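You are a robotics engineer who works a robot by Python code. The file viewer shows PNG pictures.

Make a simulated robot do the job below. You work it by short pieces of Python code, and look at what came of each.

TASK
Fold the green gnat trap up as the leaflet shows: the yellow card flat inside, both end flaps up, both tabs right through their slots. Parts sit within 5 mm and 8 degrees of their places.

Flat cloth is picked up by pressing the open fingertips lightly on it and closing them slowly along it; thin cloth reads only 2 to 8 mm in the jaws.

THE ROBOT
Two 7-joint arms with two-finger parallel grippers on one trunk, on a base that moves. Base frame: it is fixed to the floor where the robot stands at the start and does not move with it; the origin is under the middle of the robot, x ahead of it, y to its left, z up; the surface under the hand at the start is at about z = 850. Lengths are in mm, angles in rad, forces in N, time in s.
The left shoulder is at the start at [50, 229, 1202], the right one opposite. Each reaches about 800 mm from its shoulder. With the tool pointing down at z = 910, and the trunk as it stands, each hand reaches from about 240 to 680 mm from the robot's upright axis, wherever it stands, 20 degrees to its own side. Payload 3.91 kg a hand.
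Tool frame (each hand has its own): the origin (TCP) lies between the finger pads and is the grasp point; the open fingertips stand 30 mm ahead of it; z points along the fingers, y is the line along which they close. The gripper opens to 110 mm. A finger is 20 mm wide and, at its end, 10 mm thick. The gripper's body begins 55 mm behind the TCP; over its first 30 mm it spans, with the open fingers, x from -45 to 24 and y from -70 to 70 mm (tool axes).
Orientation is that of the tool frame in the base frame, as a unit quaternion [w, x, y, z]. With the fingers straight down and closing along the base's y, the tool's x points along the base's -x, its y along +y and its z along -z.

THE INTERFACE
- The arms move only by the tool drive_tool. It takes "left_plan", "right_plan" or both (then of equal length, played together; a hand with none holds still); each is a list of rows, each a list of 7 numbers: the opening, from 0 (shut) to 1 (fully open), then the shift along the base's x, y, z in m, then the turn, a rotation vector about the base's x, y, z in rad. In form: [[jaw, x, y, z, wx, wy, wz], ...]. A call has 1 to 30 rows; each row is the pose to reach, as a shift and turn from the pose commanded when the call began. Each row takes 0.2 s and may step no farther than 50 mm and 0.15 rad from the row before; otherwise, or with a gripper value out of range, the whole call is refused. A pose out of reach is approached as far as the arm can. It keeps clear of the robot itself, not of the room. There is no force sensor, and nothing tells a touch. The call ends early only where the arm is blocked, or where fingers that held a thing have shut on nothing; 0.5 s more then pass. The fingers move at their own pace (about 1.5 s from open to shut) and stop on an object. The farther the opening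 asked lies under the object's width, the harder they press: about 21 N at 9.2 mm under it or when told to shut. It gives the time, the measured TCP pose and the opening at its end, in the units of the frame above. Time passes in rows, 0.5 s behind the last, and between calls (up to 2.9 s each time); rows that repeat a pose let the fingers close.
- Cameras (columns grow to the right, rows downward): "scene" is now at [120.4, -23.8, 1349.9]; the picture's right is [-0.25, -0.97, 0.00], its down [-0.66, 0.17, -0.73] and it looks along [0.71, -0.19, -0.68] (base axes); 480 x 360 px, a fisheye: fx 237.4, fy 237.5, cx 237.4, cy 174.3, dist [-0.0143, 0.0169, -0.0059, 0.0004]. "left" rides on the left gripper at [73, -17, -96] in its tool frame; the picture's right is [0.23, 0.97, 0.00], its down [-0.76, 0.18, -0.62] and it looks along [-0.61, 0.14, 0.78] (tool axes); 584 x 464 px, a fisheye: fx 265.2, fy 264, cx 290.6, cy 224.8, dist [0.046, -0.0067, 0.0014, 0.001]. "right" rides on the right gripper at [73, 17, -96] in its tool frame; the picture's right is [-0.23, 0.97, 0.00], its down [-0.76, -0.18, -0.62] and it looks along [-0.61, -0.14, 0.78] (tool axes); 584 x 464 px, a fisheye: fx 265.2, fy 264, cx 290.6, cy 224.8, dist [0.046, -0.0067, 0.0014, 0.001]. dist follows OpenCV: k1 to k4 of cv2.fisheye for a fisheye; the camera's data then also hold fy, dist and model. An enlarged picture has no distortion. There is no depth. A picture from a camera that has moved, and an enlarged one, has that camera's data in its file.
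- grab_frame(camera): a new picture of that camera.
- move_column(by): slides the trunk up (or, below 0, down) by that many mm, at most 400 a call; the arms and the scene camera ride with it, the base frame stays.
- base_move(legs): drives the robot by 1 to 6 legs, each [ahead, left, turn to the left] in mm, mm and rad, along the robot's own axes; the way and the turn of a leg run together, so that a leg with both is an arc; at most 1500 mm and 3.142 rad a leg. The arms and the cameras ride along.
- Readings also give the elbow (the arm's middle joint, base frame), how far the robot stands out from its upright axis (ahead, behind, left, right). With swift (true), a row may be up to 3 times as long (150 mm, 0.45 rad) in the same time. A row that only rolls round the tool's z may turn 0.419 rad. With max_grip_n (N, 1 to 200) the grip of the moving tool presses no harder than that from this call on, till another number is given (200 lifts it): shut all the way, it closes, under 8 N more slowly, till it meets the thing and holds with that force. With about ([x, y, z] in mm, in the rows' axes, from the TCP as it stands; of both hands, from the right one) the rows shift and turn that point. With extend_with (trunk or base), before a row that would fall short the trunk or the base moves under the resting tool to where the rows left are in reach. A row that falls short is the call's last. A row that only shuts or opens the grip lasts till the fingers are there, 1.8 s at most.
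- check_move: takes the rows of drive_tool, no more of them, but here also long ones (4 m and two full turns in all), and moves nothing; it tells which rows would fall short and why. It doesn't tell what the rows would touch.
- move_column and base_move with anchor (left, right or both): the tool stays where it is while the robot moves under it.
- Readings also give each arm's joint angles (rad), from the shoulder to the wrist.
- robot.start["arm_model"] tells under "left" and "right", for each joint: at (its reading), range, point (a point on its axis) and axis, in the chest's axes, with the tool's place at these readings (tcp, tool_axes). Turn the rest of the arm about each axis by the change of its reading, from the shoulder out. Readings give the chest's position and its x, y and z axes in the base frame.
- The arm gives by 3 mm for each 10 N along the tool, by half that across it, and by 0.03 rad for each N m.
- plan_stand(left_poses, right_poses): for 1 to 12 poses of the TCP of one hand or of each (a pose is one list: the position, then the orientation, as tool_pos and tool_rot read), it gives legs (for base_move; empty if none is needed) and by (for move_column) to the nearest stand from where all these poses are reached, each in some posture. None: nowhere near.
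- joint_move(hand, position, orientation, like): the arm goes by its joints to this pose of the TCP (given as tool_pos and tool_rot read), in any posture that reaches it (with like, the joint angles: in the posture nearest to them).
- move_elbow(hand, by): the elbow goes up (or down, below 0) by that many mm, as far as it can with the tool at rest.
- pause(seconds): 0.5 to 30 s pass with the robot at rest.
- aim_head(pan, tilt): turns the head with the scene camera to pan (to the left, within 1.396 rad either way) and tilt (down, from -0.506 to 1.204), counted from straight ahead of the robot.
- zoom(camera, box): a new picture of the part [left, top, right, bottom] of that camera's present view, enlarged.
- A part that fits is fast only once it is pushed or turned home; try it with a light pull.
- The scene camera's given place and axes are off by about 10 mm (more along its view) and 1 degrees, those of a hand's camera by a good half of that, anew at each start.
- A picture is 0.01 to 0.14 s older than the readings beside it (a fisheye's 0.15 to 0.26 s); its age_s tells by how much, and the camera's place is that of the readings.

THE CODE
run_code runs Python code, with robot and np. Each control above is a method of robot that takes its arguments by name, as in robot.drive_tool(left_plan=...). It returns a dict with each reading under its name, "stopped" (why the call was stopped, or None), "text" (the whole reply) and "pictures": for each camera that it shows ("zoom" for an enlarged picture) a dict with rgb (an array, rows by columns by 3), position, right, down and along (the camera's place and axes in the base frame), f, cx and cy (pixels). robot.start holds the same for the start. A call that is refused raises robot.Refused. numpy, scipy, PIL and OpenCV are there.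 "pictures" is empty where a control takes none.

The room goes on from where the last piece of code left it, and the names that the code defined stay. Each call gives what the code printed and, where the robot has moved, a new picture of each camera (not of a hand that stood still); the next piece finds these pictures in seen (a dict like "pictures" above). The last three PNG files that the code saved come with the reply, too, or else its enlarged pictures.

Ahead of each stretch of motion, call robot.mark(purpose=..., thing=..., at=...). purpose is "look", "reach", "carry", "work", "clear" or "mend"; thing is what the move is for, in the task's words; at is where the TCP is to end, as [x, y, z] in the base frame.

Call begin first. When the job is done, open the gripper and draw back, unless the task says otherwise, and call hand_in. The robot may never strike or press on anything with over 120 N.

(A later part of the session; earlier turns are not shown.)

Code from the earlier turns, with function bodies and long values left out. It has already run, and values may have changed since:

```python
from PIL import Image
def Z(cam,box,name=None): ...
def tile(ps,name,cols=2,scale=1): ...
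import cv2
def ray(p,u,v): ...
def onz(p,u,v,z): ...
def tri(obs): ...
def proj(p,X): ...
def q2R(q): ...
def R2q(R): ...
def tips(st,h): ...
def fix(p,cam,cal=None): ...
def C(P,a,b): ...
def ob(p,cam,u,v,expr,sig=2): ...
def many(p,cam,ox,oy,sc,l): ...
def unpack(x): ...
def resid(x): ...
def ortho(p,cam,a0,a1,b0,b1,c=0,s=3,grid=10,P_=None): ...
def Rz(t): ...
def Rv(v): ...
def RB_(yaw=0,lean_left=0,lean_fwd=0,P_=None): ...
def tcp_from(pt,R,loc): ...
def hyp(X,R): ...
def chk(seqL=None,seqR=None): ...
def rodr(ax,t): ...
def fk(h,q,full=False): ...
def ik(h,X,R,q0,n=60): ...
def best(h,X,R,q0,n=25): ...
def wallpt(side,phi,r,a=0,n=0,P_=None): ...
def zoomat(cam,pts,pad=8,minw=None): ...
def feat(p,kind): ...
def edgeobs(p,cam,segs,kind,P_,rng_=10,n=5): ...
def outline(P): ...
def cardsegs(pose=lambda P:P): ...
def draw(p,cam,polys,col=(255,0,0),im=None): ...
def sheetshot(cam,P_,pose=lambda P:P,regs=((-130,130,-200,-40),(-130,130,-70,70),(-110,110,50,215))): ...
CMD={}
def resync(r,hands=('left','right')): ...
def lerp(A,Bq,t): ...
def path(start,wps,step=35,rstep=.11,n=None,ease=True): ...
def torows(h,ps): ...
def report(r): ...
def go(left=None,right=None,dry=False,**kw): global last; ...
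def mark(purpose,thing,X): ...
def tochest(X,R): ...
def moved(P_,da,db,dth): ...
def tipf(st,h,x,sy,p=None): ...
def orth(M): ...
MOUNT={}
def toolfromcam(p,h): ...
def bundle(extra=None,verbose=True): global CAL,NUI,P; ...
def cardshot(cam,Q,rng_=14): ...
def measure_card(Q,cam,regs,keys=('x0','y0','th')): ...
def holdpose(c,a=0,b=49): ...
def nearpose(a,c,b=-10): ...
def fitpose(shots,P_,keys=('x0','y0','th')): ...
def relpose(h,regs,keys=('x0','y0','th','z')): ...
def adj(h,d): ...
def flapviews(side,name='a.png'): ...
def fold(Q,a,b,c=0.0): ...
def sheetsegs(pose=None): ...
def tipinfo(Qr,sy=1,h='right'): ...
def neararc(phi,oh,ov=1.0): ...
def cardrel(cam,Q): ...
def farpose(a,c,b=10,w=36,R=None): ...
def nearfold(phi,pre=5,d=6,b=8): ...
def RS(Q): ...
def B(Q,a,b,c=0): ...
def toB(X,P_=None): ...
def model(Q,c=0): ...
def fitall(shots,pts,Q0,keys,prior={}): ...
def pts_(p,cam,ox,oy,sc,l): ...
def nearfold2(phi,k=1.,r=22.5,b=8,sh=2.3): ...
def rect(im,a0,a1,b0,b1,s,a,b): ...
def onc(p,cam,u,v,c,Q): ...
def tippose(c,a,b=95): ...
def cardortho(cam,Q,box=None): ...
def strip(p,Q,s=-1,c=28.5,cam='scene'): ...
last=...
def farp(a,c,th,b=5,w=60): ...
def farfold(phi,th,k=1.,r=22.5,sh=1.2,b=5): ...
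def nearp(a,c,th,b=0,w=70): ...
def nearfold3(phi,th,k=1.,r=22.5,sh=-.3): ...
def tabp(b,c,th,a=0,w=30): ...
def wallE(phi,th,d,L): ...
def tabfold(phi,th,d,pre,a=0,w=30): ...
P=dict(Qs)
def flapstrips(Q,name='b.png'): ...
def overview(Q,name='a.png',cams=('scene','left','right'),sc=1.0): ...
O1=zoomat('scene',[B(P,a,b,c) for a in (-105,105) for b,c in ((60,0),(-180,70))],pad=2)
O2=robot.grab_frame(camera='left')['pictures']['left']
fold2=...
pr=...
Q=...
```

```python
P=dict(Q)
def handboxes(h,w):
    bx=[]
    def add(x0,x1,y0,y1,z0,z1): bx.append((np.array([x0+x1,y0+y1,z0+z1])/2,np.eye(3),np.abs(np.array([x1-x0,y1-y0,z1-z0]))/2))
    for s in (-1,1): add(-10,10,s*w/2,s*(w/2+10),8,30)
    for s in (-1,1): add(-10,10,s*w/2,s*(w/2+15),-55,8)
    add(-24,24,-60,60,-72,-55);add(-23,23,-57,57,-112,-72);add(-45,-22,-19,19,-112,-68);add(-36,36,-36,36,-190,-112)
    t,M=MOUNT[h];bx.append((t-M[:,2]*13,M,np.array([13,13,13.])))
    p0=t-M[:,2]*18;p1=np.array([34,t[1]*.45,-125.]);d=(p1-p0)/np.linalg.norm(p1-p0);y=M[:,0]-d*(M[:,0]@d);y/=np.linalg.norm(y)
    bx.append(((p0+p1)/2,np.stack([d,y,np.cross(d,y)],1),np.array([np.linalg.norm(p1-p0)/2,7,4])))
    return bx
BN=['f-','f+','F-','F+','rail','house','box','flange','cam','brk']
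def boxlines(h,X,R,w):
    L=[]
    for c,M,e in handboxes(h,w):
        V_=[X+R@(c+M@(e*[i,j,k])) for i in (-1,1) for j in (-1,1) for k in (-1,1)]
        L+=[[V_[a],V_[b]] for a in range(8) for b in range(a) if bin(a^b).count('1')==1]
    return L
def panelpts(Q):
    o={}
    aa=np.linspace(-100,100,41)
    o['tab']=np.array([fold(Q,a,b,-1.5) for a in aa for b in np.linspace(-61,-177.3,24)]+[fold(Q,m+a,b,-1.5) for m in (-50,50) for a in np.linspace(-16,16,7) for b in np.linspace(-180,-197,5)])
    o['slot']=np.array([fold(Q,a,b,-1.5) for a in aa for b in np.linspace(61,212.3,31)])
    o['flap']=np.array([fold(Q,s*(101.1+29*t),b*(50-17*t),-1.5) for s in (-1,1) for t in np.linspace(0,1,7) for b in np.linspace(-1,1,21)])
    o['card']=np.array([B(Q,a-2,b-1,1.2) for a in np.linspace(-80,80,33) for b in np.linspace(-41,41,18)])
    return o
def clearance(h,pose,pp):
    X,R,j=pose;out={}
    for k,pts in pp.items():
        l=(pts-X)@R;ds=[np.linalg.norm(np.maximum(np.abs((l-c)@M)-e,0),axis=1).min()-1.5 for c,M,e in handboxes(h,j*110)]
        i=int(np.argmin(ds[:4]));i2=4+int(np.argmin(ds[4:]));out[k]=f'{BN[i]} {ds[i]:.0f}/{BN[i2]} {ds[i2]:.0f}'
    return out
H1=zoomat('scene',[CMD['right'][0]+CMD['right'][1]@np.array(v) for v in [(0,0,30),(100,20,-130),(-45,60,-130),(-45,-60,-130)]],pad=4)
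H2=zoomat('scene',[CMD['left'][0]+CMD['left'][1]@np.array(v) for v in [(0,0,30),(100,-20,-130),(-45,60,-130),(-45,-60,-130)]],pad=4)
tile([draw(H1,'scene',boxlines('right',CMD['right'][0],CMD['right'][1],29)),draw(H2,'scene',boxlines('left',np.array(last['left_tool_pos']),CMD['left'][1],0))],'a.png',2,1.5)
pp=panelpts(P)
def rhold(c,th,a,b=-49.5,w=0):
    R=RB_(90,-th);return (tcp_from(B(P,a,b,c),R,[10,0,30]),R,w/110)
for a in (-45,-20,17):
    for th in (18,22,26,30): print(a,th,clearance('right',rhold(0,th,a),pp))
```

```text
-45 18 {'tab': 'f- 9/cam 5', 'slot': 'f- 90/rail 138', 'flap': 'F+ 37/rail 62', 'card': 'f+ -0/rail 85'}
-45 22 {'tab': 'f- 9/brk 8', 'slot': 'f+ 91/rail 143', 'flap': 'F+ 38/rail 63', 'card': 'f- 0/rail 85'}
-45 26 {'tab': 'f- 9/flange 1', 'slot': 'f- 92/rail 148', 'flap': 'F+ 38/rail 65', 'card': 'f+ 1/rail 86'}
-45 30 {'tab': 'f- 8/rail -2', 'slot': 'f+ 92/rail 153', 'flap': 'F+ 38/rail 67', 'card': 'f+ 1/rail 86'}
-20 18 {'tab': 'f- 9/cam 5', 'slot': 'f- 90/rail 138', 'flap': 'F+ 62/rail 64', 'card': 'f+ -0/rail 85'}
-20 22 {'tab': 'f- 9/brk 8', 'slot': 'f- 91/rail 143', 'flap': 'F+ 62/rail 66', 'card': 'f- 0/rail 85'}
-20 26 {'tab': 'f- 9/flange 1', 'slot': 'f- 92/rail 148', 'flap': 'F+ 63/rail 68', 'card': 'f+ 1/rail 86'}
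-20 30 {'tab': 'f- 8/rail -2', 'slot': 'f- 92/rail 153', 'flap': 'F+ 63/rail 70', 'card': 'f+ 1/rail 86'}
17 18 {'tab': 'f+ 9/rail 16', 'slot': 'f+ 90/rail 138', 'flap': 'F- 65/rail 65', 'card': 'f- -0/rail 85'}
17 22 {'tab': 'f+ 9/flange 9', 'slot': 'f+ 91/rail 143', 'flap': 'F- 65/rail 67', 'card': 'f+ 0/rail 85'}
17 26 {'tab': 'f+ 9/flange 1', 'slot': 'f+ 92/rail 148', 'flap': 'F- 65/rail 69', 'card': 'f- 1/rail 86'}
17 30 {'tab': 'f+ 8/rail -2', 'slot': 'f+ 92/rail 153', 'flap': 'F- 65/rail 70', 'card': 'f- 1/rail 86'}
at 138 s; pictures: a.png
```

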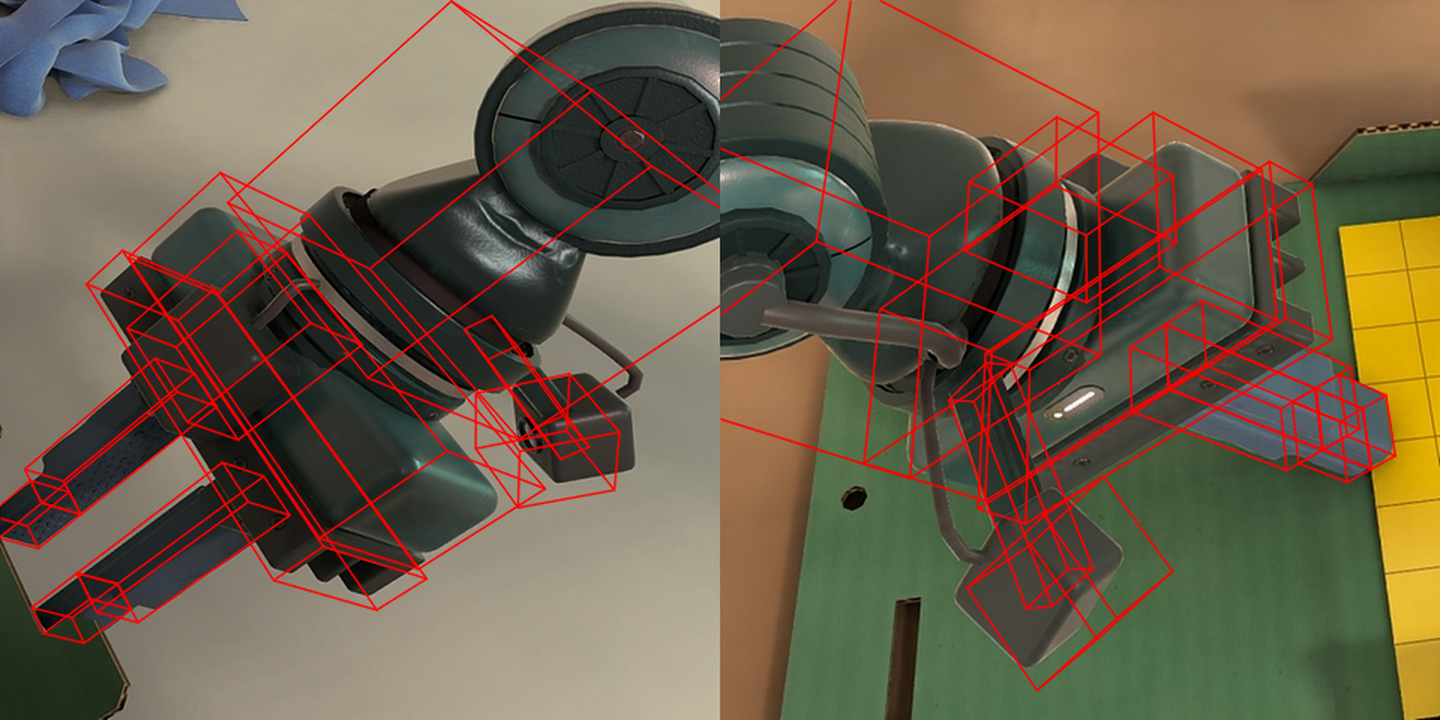

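```python
def slotp(b,c,th,a):
    R=RB_(0,th);return (tcp_from(B(P,a,b,c),R,[0,-10,30]),R,0.0)
def slotfold(phi,th,d,pre,a):
    E=wallE(phi,th,d,152.3);return slotp(E[0]-pre,E[1],th,a)
pr=path(CMD['right'],[rhold(95,28,0,-158,30),rhold(114,26,2,-150,30),rhold(117,24,4,-115,30),rhold(100,23,5,-90,36),rhold(14,23,5,-56,50)],step=22)+path(rhold(14,23,5,-56,50),[rhold(4,23,5,-51.5,50),rhold(-7.5,23,5,-51.5,50)],n=5)
for p in pr[:-3]: print(clearance('right',p,{'tab':pp['tab']}),end=' ')
mark('reach','green gnat trap',pr[-1][0])
go(right=pr)
tile([Z('left',[110,40,350,280]),Z('right',[200,110,400,310])],'a.png',2)
```

```text
{'tab': 'F- 11/rail 61'} {'tab': 'f- 13/rail 75'} {'tab': 'f- 7/rail 88'} {'tab': 'f- 5/rail 85'} {'tab': 'f- 16/rail 78'} {'tab': 'f+ 24/rail 63'} {'tab': 'f+ 25/rail 47'} {'tab': 'f- 22/rail 29'} {'tab': 'f- 18/rail 18'} {'tab': 'f+ 14/rail 14'} {'tab': 'f- 11/rail 11'} {'tab': 'f+ 10/rail 10'} {'tab': 'f+ 10/rail 10'} {'tab': 'f- 9/rail 9'} left abc [-1.4 60.1 27.8] err [-0.3 -0.7  7.3] rot err deg [-0.72 -0.63 -0.11] w 0.1 q [ 1.18  0.46 -1.7   1.86 -1.75  0.68 -1.94]
right abc [  4.9 -53.2  30.9] err [-0.1  0.8  6.9] rot err deg [ 0.04 -0.18  0.37] w 49.6 q [ 1.59  1.12 -2.09  2.21  1.42 -0.78 -0.38]
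chest [143.5, 0.5, 1202.0] stopped None
at 141 s; pictures: scene, right, a.png
```

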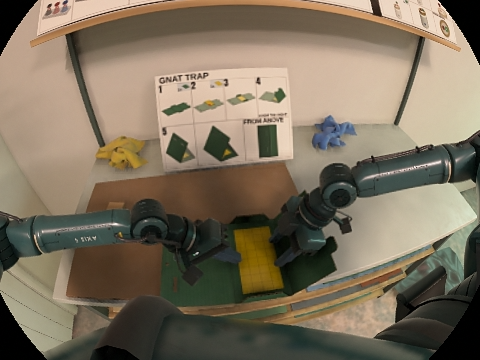

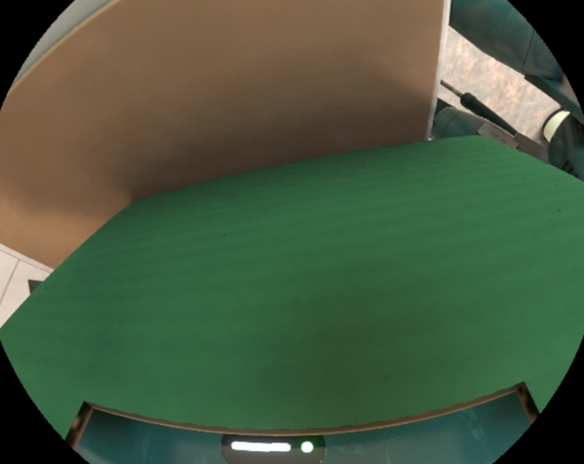

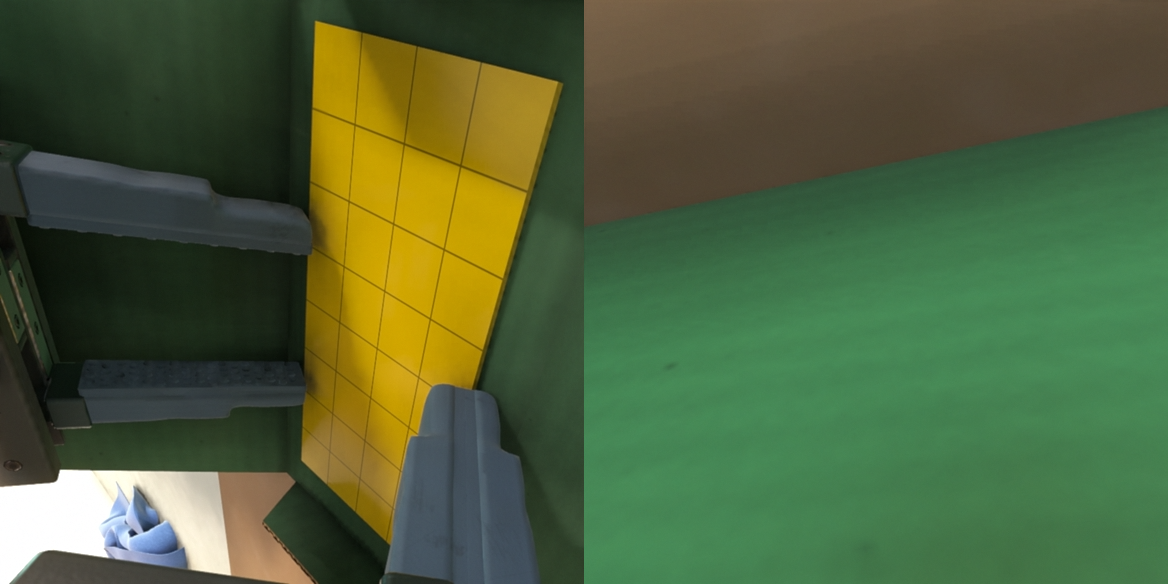

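```python
L=CMD['left']
pl=[(L[0]+[0,0,4],L[1],0),(L[0]+[0,0,10],L[1],0)]
pl+=path(pl[-1],[slotp(50,28,41,-5),slotp(200,24,32,-95),slotp(218,12,30,-102)],n=8,ease=False)+[slotp(219,3,30,-102),slotp(218,-3,30,-102)]
sf1=[slotfold(*x) for x in [(0,30,8,0,-102),(1,30,8,3.5,-102),(4,30,8,4,-102),(9,30,8,4,-102),(16,31,9,4,-100),(24,32,10,3.5,-94),(32,33,12,3,-84)]]
sf2=[slotfold(*x) for x in [(41,34,14,3,-70),(50,35,16,2.5,-55),(60,35,18,2,-40),(70,35,22,2,-26),(80,35,32,2,-14),(90,35,44,2,-5),(98,35,53,2,-1),(102,35,57,2,0)]]
go(left=pl+sf1+sf2,dry=True)
mark('reach','slot wall',pl[-1][0])
if go(left=pl):
    p=robot.grab_frame(camera='left')['pictures']['left']
    Ql,i1=relpose('left',((-105,0,120,215),))
    X,R=toolfromcam(p,'left');print('E',toB(X+R@[0,-10,30],Ql),toB(np.array(last['left_tool_pos'])+R@[0,-10,30]))
    T=zoomat('left',[B(P,a,b,-14) for a in (-125,-60) for b in (185,270)],pad=2)
    tile([T,ortho(T,'left',-130,-55,185,275,c=-14.6,s=6,grid=5,P_=Ql)],'a.png',2)
```

```text
27 rows: every row is in reach
left abc [-101.8  240.6   17.5] err [ 0.2 -1.  -0.5] rot err deg [-0.23  0.03 -0.02] w 0.1 q [ 1.22  1.06 -1.82  2.31 -1.84  0.81 -2.06]
right abc [  5.6 -54.1  31.7] err [ 0.6 -0.1  7.7] rot err deg [ 0.1  -0.05  0.23] w 49.6 q [ 1.59  1.12 -2.09  2.21  1.42 -0.78 -0.38]
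chest [144.3, 0.5, 1200.7] stopped None
left tcp in sheet by cam [-106.21  244.7    20.86] cmd [-102.    241.66   17.98] read [-101.83  240.61   17.5 ] sheet [ 4.58 -4.22 -3.32] 0.26 0.16 10
E [-106.26  220.96   -0.02] [-101.77  216.87   -3.38]
at 145 s; pictures: scene, left, a.png
```

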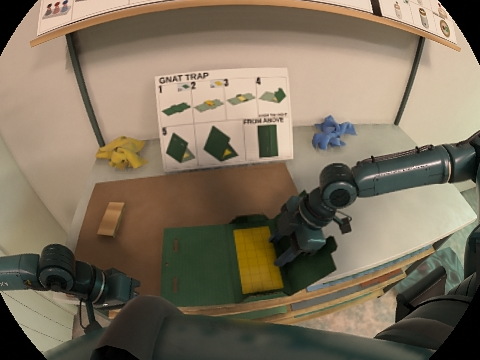

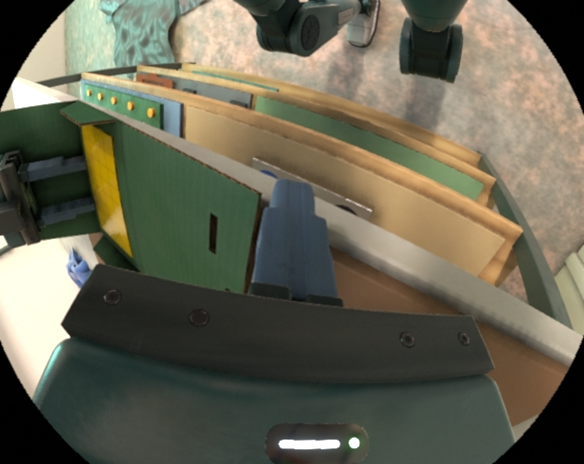

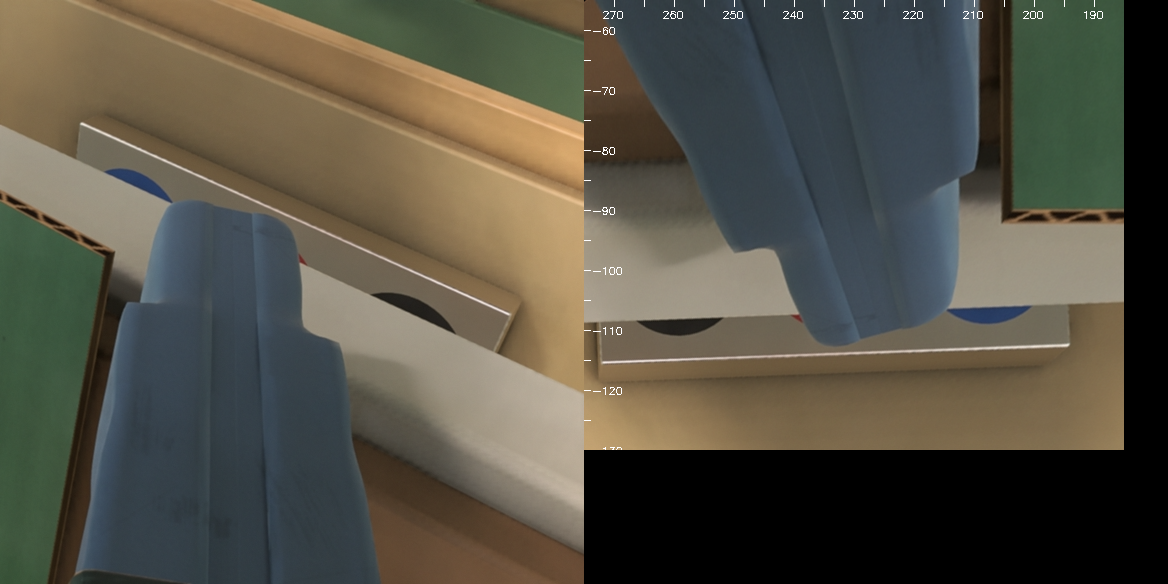

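```python
Ql,i1=relpose('left',((-105,0,120,215),),('x0','y0','th'))
print('E',toB(X+R@[0,-10,30],Ql))
T=zoomat('left',[B(P,a,b,-14) for a in (-125,-60) for b in (200,330)],pad=2)
im=ortho(T,'left',-120,-60,200,330,c=-14.6,s=8,grid=5,P_=Ql);Image.fromarray(np.clip((im.astype(float)-70)*2.5,0,255).astype(np.uint8)).save('a.png')
```

```text
left tcp in sheet by cam [-104.15  242.53   17.54] cmd [-102.    241.66   17.98] read [-101.83  240.61   17.5 ] sheet [ 1.39 -2.54  0.  ] -0.0 0.49 9
E [-104.09  218.79   -3.34]
at 145 s; pictures: a.png
```

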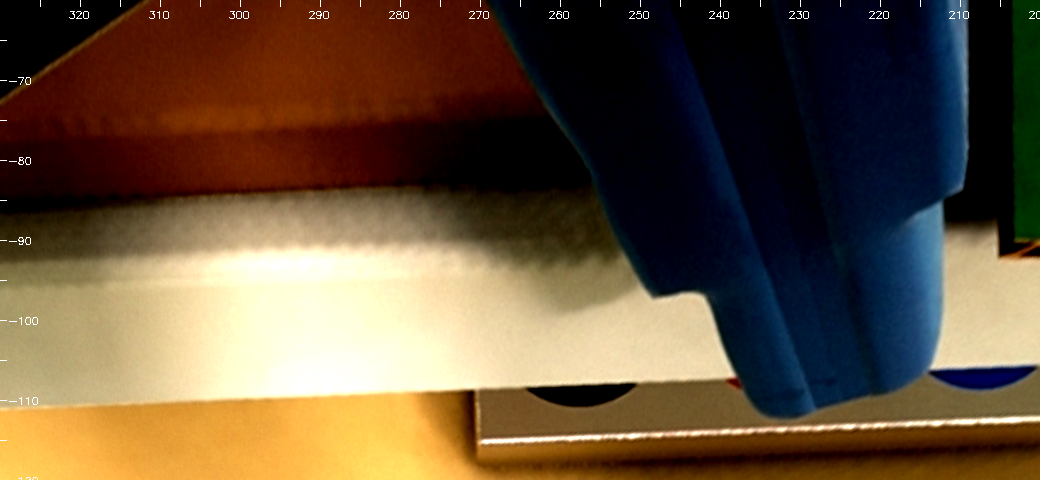

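```python
adj('left',[-1.7,.6,-.4])
sf1=[slotp(216.5,-8.5,27,-102.7)]+[slotfold(*x) for x in [(0,26,7.5,-1,-102.3),(0.5,26,7.5,3.5,-102.3),(3,27,7.5,5,-101.5),(8,28,8,5,-100),(15,30,9,5,-97),(23,32,10,4.5,-92),(30,33,12,4,-85)]]
mark('work','slot wall',sf1[-1][0])
go(left=sf1)
Q=dict(P);Q['ws']=31.
ps=overview(Q,sc=.85)
```

```text
left abc [-82.6 206.4  85.3] err [ 2.4 -0.4  2.1] rot err deg [ 0.2   0.13 -0.07] w 0.1 q [ 1.35  0.98 -1.71  2.35 -1.67  0.89 -1.96]
right abc [  6.9 -55.6  30. ] err [ 1.9 -1.6  6. ] rot err deg [ 0.03 -0.11  0.06] w 49.6 q [ 1.59  1.12 -2.09  2.2   1.42 -0.78 -0.38]
chest [144.3, 0.4, 1200.6] stopped None
at 147 s; pictures: scene, left, a.png
```

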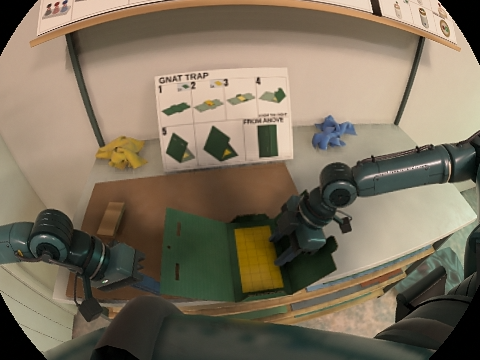

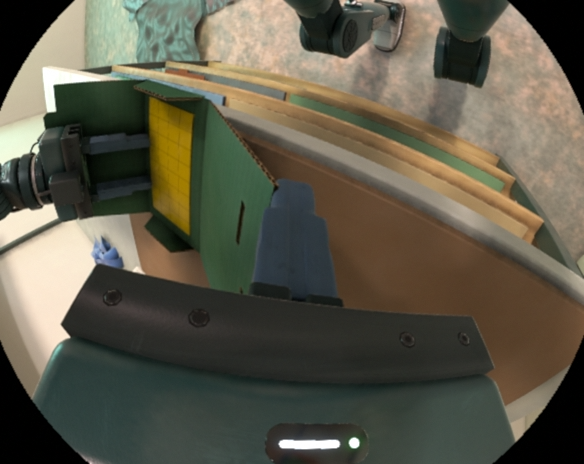

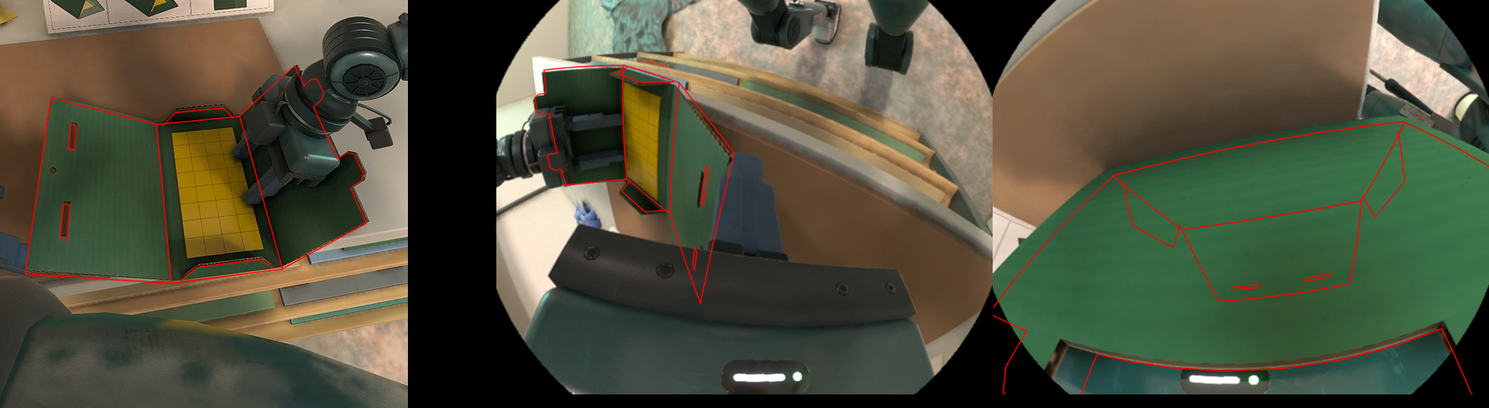

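```python
for it in range(2):
    s1,ims=sheetshot('scene',Q);Q=fitall([s1],[],Q,('x0','y0','th','wt','ws'))
P=dict(Q)
adj('left',[1.7,-.4,1.0])
sf2=[slotfold(*x) for x in [(35,34,12,2.5,-79),(43,35,13,2,-67),(52,35,14,1.5,-54),(62,35,15,1.5,-40),(72,35,17,1.5,-27),(81,35,27,1.5,-16),(89,35,40,1.5,-8),(96,35,51,1.5,-3),(101,35,57,1.5,0),(103,35,59,1.5,0)]]
Qe=dict(P);Qe['ws']=104.;ppe=panelpts(Qe)
print(clearance('right',rhold(0,23,6,-52,50),ppe),clearance('left',sf2[-1],ppe))
mark('work','slot wall',sf2[-1][0])
go(left=sf2)
Q=dict(P);Q['ws']=103.
ps=overview(Q,sc=.85)
```

```text
fit: origin [ 2.8 -1.1  0. ] yaw -0.27 {'rx': 0.0, 'ry': 0.0, 'fn': 93.0, 'ff': 94.0, 'wt': 57.2, 'ws': 30.9} res 0.52 2.7 58
fit: origin [ 2.5 -1.2  0. ] yaw -0.28 {'rx': 0.0, 'ry': 0.0, 'fn': 93.0, 'ff': 94.0, 'wt': 57.2, 'ws': 30.9} res 0.72 7.1 69
{'tab': 'f+ 7/flange 6', 'slot': 'f- 87/box 68', 'flap': 'F- 51/rail 72', 'card': 'f- 1/rail 86'} {'tab': 'f- 131/rail 191', 'slot': 'f- 1/rail 46', 'flap': 'f+ 102/rail 156', 'card': 'f+ 77/rail 156'}
left abc [ -0.4  65.1 110.3] err [-0.4  0.7  1.5] rot err deg [ 0.03 -0.07  0.13] w 0.1 q [ 1.41  0.42 -1.64  1.94 -1.63  0.9  -1.8 ]
right abc [  4.8 -53.8  30. ] err [ 2.1 -1.   6. ] rot err deg [ 0.06 -0.27  0.03] w 49.6 q [ 1.59  1.12 -2.09  2.2   1.42 -0.78 -0.38]
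chest [144.4, 0.4, 1200.6] stopped None
at 149 s; pictures: scene, left, a.png
```

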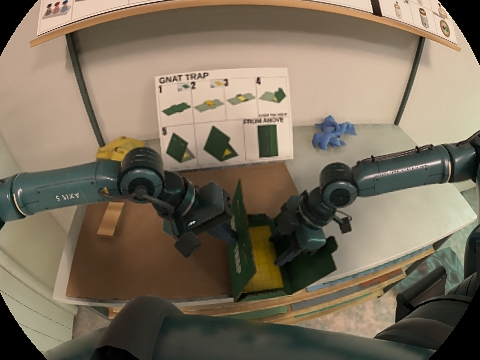

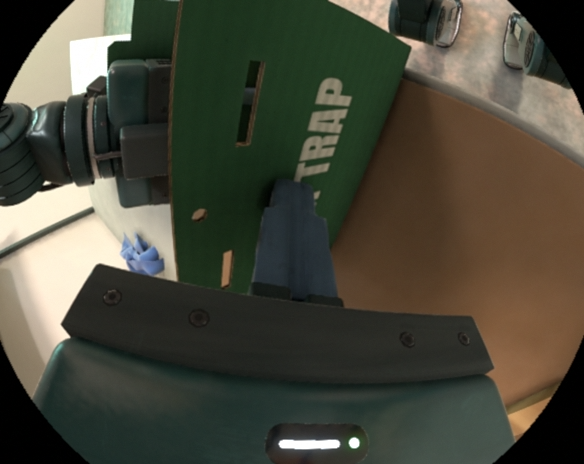

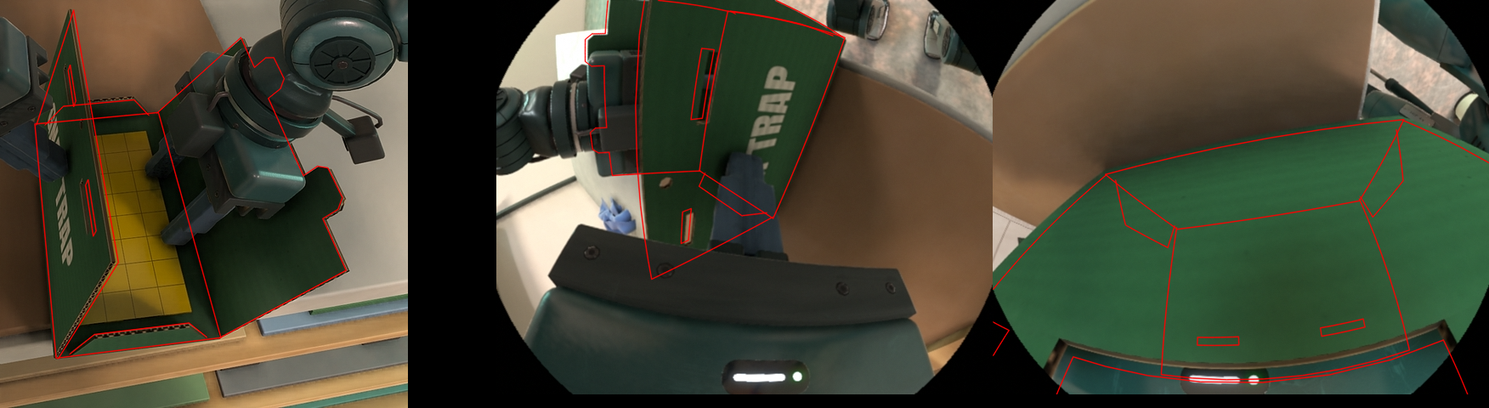

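```python
Qe['ws']=125.;print(clearance('right',rhold(0,23,5,-52.5,50),panelpts(Qe)))
adj('left',[0,.5,.5])
pl=[slotfold(f,35,59,1.5,0) for f in (107,114,121,124)]
mark('work','slot wall',pl[-1][0])
go(left=pl)
Q['ws']=124.;ps=overview(Q,'a.png',cams=('scene','left'))
robot.pause(seconds=2.5)
pl=[slotfold(f,35,59,p,0) for f,p in ((121,1),(114,.7),(107,.5),(103,.5))]
mark('work','slot wall',pl[-1][0])
go(left=pl)
Q['ws']=103.;ps=overview(Q,'b.png',cams=('scene','left'))
Image.fromarray(cardortho('scene',P)).save('c.png')
```

```text
{'tab': 'f+ 6/flange 6', 'slot': 'F+ 53/box 15', 'flap': 'F- 52/rail 73', 'card': 'f- 1/rail 86'}
left abc [ 0.2 29.8 95.8] err [ 0.2 -3.2  0.1] rot err deg [ 0.14 -0.09  0.02] w 0.1 q [ 1.39  0.31 -1.66  1.87 -1.68  0.88 -1.74]
right abc [  4.2 -52.7  31.1] err [1.5 0.1 7.1] rot err deg [ 0.12 -0.18  0.05] w 49.6 q [ 1.59  1.12 -2.09  2.2   1.42 -0.78 -0.38]
chest [144.4, 0.5, 1200.6] stopped None
left abc [ -0.8  64.1 107. ] err [-0.8 -1.3 -1.8] rot err deg [ 0.06 -0.21  0.06] w 0.1 q [ 1.42  0.42 -1.65  1.94 -1.62  0.89 -1.8 ]
right abc [  4.3 -52.2  31.1] err [1.6 0.5 7.1] rot err deg [ 0.29 -0.18  0.21] w 49.6 q [ 1.59  1.12 -2.09  2.2   1.42 -0.78 -0.38]
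chest [144.5, 0.5, 1200.2] stopped None
at 154 s; pictures: scene, a.png, b.png, c.png
```

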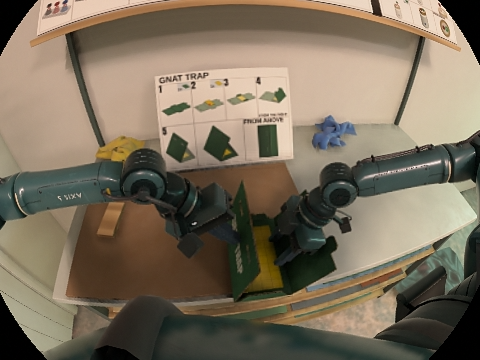

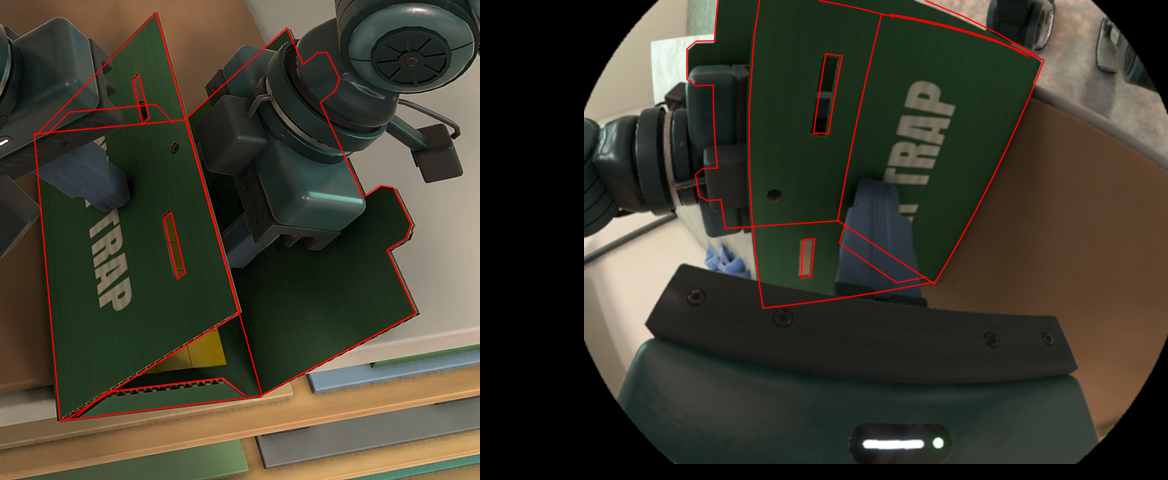

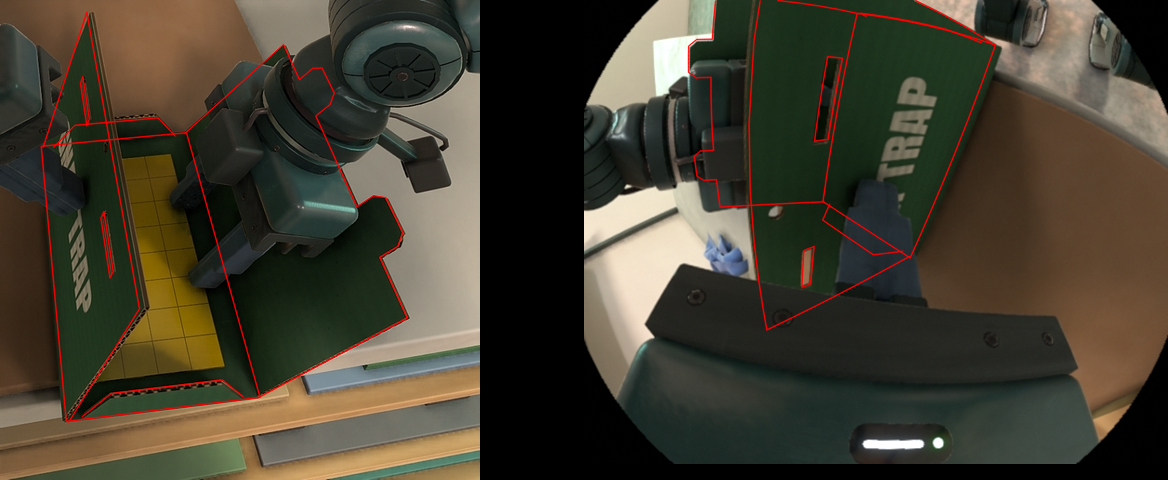

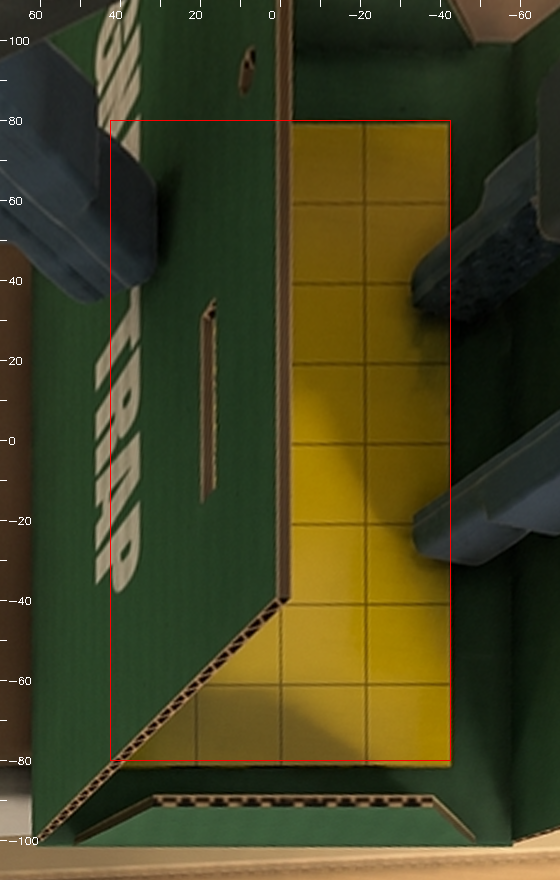

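```python
A=CMD['right']
pr=[rhold(-3.5,23,3.5,-50,50),rhold(3,23,4,-51.5,50)]
pr+=path(pr[-1],[rhold(14,23,4,-56,50),rhold(102,23,3,-90,30),rhold(121,24,2,-115,30),rhold(120,27,0,-152,30),rhold(100,29,0,-163,30)],n=10,ease=False)+[tabfold(50,30,3,0),tabfold(52,31,10,0)]
pp=panelpts(P)
for p in pr[2:]: print(clearance('right',p,{'tab':pp['tab']})['tab'],end=' | ')
mark('reach','tab wall',pr[-1][0])
go(right=pr)
Q=dict(P);Q['ws']=103.5
ps=overview(Q,sc=.85)
```

```text
f+ 12/rail 13 | f- 16/rail 17 | f+ 20/rail 22 | f- 24/rail 36 | f- 28/rail 54 | f- 25/rail 69 | f- 18/rail 83 | f- 9/rail 90 | f+ 13/rail 95 | f- 13/rail 86 | F- 14/rail 59 | f+ 10/rail 53 | left abc [  1.   63.4 107.8] err [ 1. -2. -1.] rot err deg [ 0.02 -0.04  0.24] w 0.1 q [ 1.42  0.42 -1.65  1.94 -1.62  0.89 -1.8 ]
right abc [   0.1 -152.8  101.9] err [ 0.1 -0.5 -0.3] rot err deg [-0.25 -0.06  0.32] w 30.9 q [ 1.69  1.59 -1.96  2.22  1.85 -1.01 -0.96]
chest [144.6, -0.4, 1200.8] stopped None
at 158 s; pictures: scene, right, a.png
```

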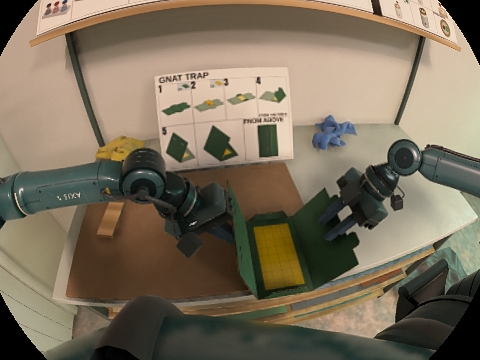

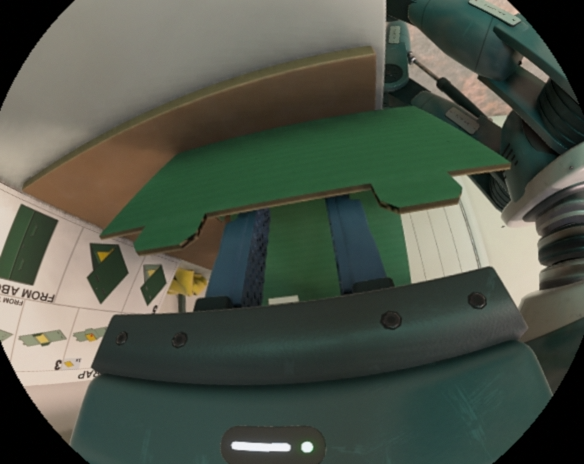

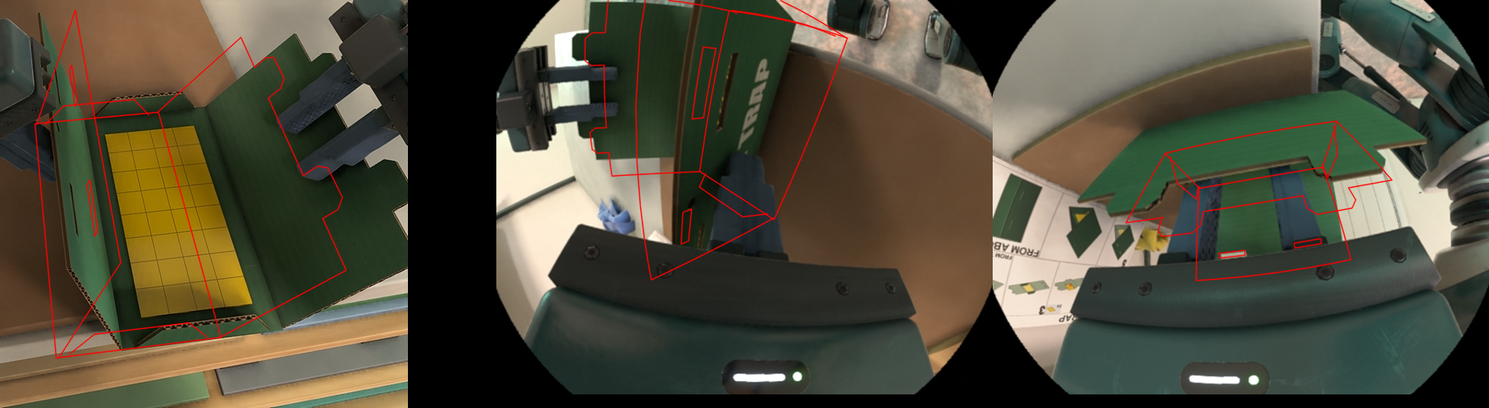

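```python
O1=zoomat('scene',[B(P,a,b,c) for a in (-105,105) for b,c in ((60,150),(20,0),(-185,115))],pad=2)
tile([cv2.resize(O1['rgb'],(1200,1200),interpolation=cv2.INTER_CUBIC)],'a.png',1)
```

```text
at 158 s; pictures: a.png
```

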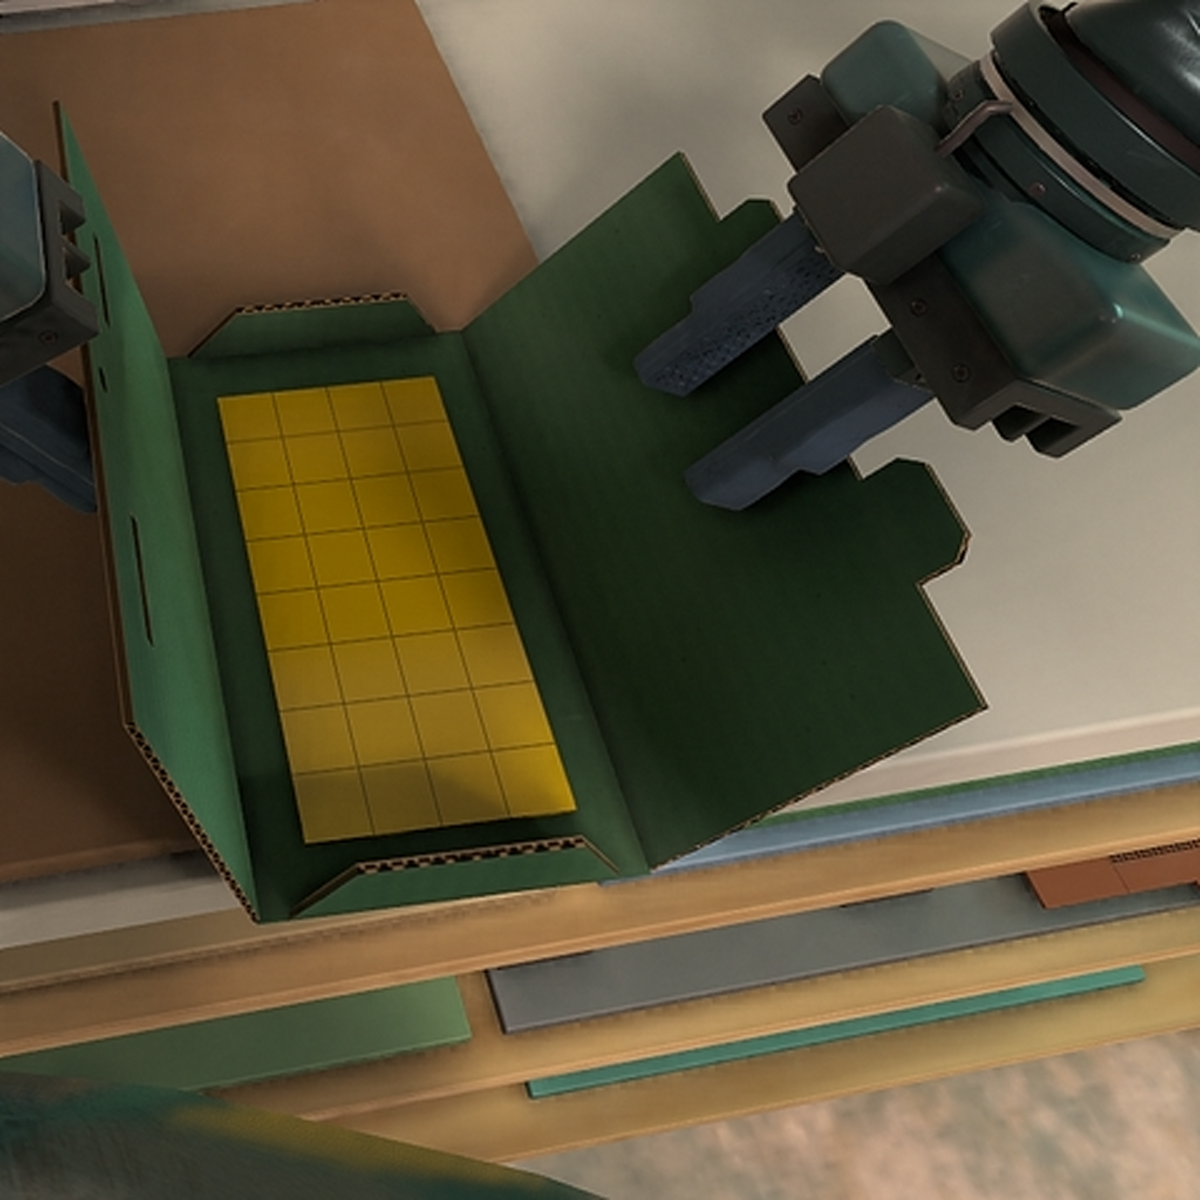

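```python
Lh=100.3;yt=-177.3;ys=212.3
a_=pts_(O1,'scene',0,0,2.5,[(61,102,(Lh,ys,0)),(133,724,(-Lh,ys,0)),(124,724,(-Lh,ys,-3)),(680,152,(Lh,yt,0)),(982,706,(-Lh,yt,0)),(917,585,(-66.3,yt,0)),(858,479,(-33.9,yt,0)),(719,221,(66.3,yt,0)),
 (168,358,(Lh,58.5,0)),(463,331,(Lh,-59,0)),(650,868,(-Lh,-59,0)),(258,916,(-Lh,58.5,0)),
 (359,863,(-130.3,33.1,0)),(583,837,(-130.3,-33.1,0)),(242,314,(130.3,33.1,0)),(405,299,(130.3,-33.1,0))])
Q=moved(P,0,-48,0);Q['ws']=76.
Q=fitall([],a_,Q,('x0','y0','th','wt','ws','fn','ff'))
tile([cardortho('scene',Q)],'b.png',1)
ps=overview(Q,sc=.85)
pp=panelpts(Q);print(clearance('left',CMD['left'],pp),clearance('right',CMD['right'],pp))
```

```text
fit: origin [  0.6 -47.5   0. ] yaw 0.01 {'rx': 0.0, 'ry': 0.0, 'fn': 91.8, 'ff': 92.8, 'wt': 56.3, 'ws': 75.1} res 0.46 2.3 32
{'tab': 'f- 172/rail 233', 'slot': 'f- 2/rail 31', 'flap': 'f- 119/rail 181', 'card': 'f+ 98/rail 183'} {'tab': 'f- 7/rail 29', 'slot': 'f+ 156/box 202', 'flap': 'f+ 101/rail 158', 'card': 'f+ 87/rail 172'}
at 158 s; pictures: b.png, a.png
```

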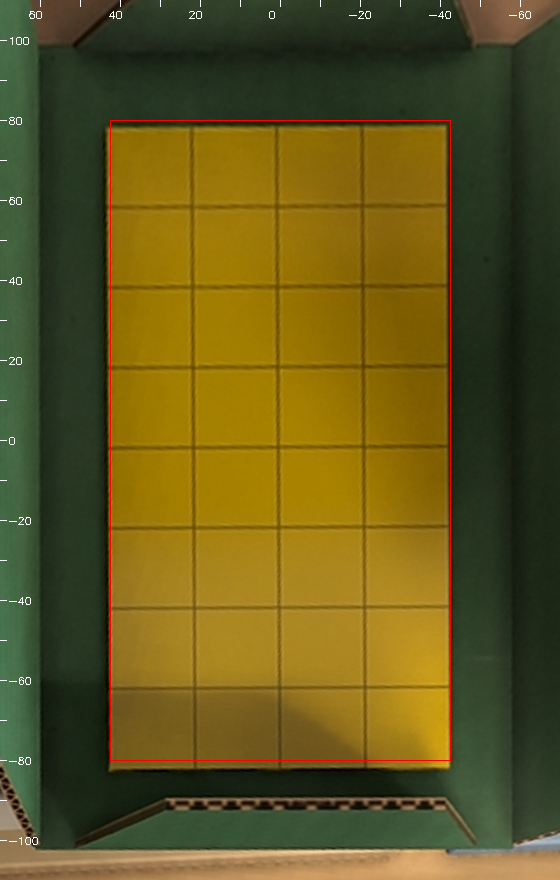

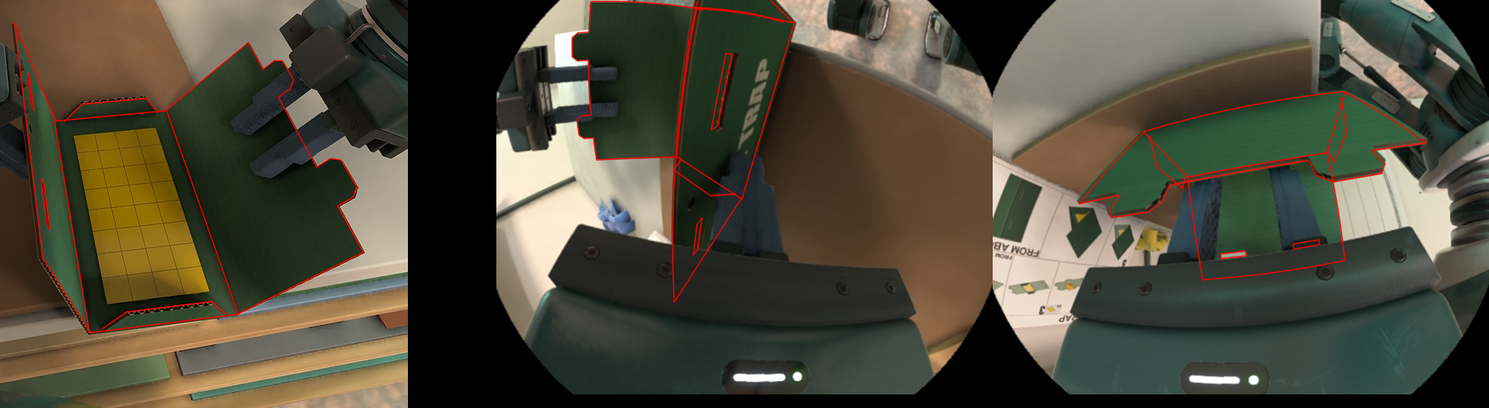

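```python
P=dict(Q);adj('left',[.5,-1.7,-1.2])
A=CMD['right'];print(toB(A[0]+A[1]@[10,0,30]),toB(CMD['left'][0]+CMD['left'][1]@[0,-10,30]))
pr=path(A,[rhold(108,30,0,-108,30),rhold(112,30,0,-135,30),rhold(108,30,0,-156,30),rhold(92,30,0,-162,30)],n=7)+[tabfold(50,30,3,0),tabfold(52,31,10,0)]
pp=panelpts(P)
for p in pr: print(clearance('right',p,{'tab':pp['tab']})['tab'],end=' | ')
mark('reach','tab wall',pr[-1][0])
go(right=pr)
pr=[tabfold(*x) for x in [(57,32,14,0),(66,33,17,.5),(77,34,20,1),(88,35,22,1),(98,35,24,1),(104,35,25,1)]]
pl=[slotfold(f,35,d,1,0) for f,d in [(76,58.5),(79,59),(85,59.5),(92,60),(97,60.5),(100,61)]]
mark('work','tab wall',pr[-1][0])
go(right=pr,left=pl)
Q=dict(P);Q['ws']=100.;Q['wt']=104.
ps=overview(Q,sc=.85)
```

```text
[ -0.64 -97.89  71.34] [-0.1  85.78 88.75]
f- 9/rail 35 | f- 14/rail 49 | f+ 17/rail 68 | f- 8/rail 81 | f+ 9/rail 88 | f+ 11/rail 83 | f+ 14/rail 79 | F+ 12/rail 59 | F+ 9/rail 53 | left abc [  0.4 110.9 107.7] err [ 0.5 -0.3  0.1] rot err deg [ 0.02 -0.04  0.24] w 0.1 q [ 1.42  0.42 -1.65  1.94 -1.62  0.89 -1.8 ]
right abc [   0.  -152.6  101.6] err [ 0.  -0.3 -0.6] rot err deg [-0.16 -0.12  0.29] w 30.9 q [ 1.79  1.7  -2.02  2.14  1.91 -1.12 -1.13]
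chest [145.8, -0.8, 1199.0] stopped None
left abc [ -1.6  70.  107.9] err [-1.6  0.   0.2] rot err deg [ 0.02 -0.04  0.23] w 0.1 q [ 1.42  0.29 -1.65  1.87 -1.66  0.89 -1.72]
right abc [  1.  -63.1 107. ] err [ 1.   0.4 -0.5] rot err deg [-0.03 -0.03  0.33] w 31.0 q [ 1.73  1.5  -2.01  2.25  1.87 -0.9  -0.88]
chest [145.9, -0.8, 1199.0] stopped None
at 162 s; pictures: scene, right, left, a.png
```

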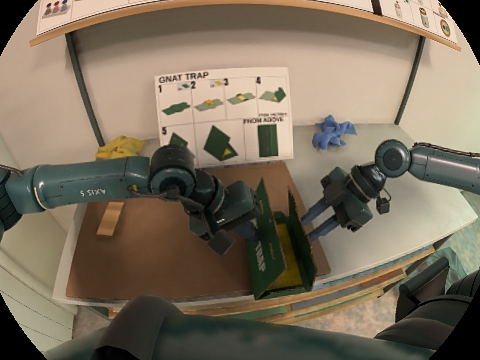

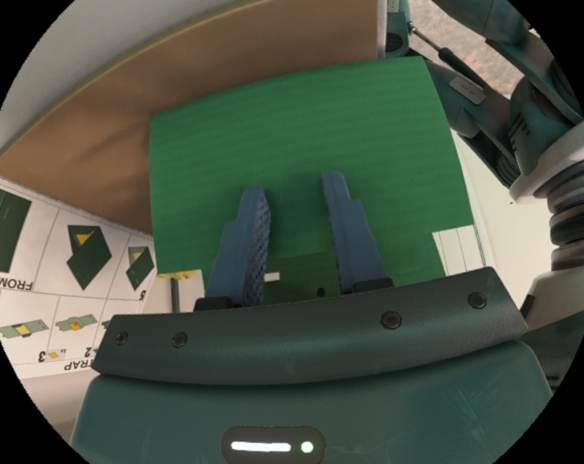

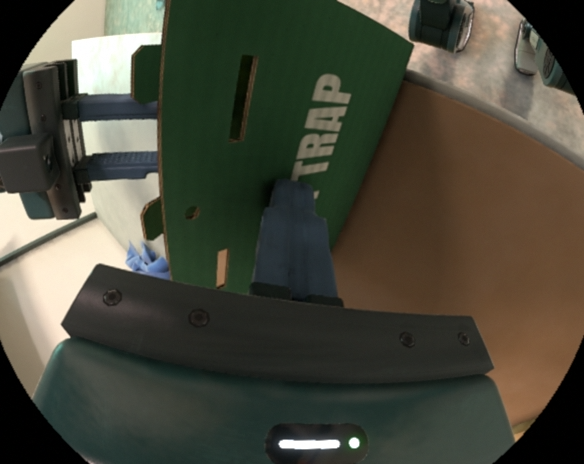

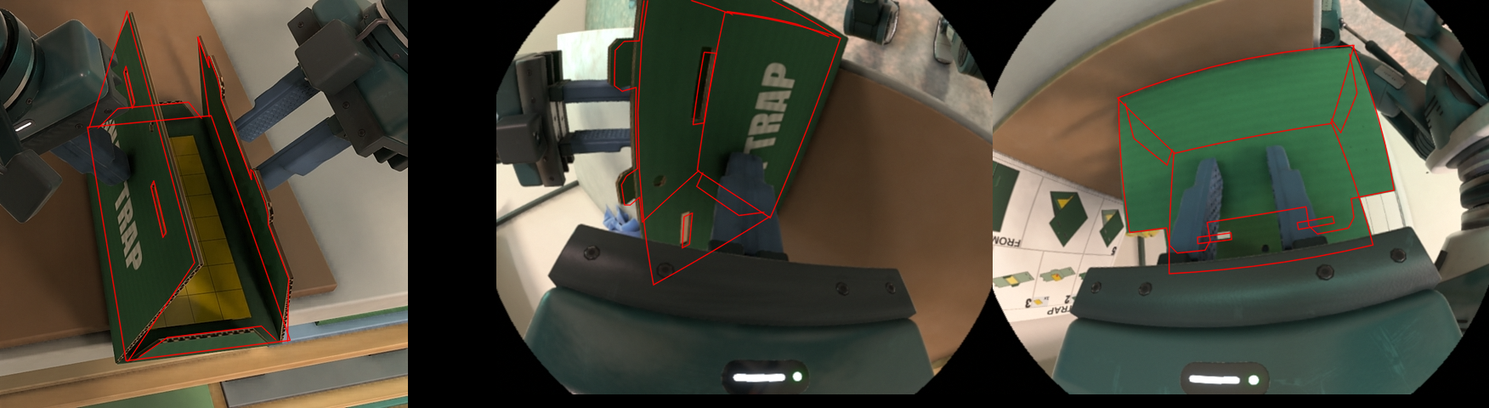

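```python
def bigscene(Q,name='a.png'):
    O=zoomat('scene',[B(Q,a,b,c) for a in (-105,105) for b,c in ((68,0),(-68,0),(30,152),(-40,135))],pad=1)
    tile([cv2.resize(np.clip((O['rgb']/255.)**.7*290,0,255).astype(np.uint8),(1200,1200),interpolation=cv2.INTER_CUBIC)],name,1);return O
O1=bigscene(P)
```

```text
at 162 s; pictures: a.png
```

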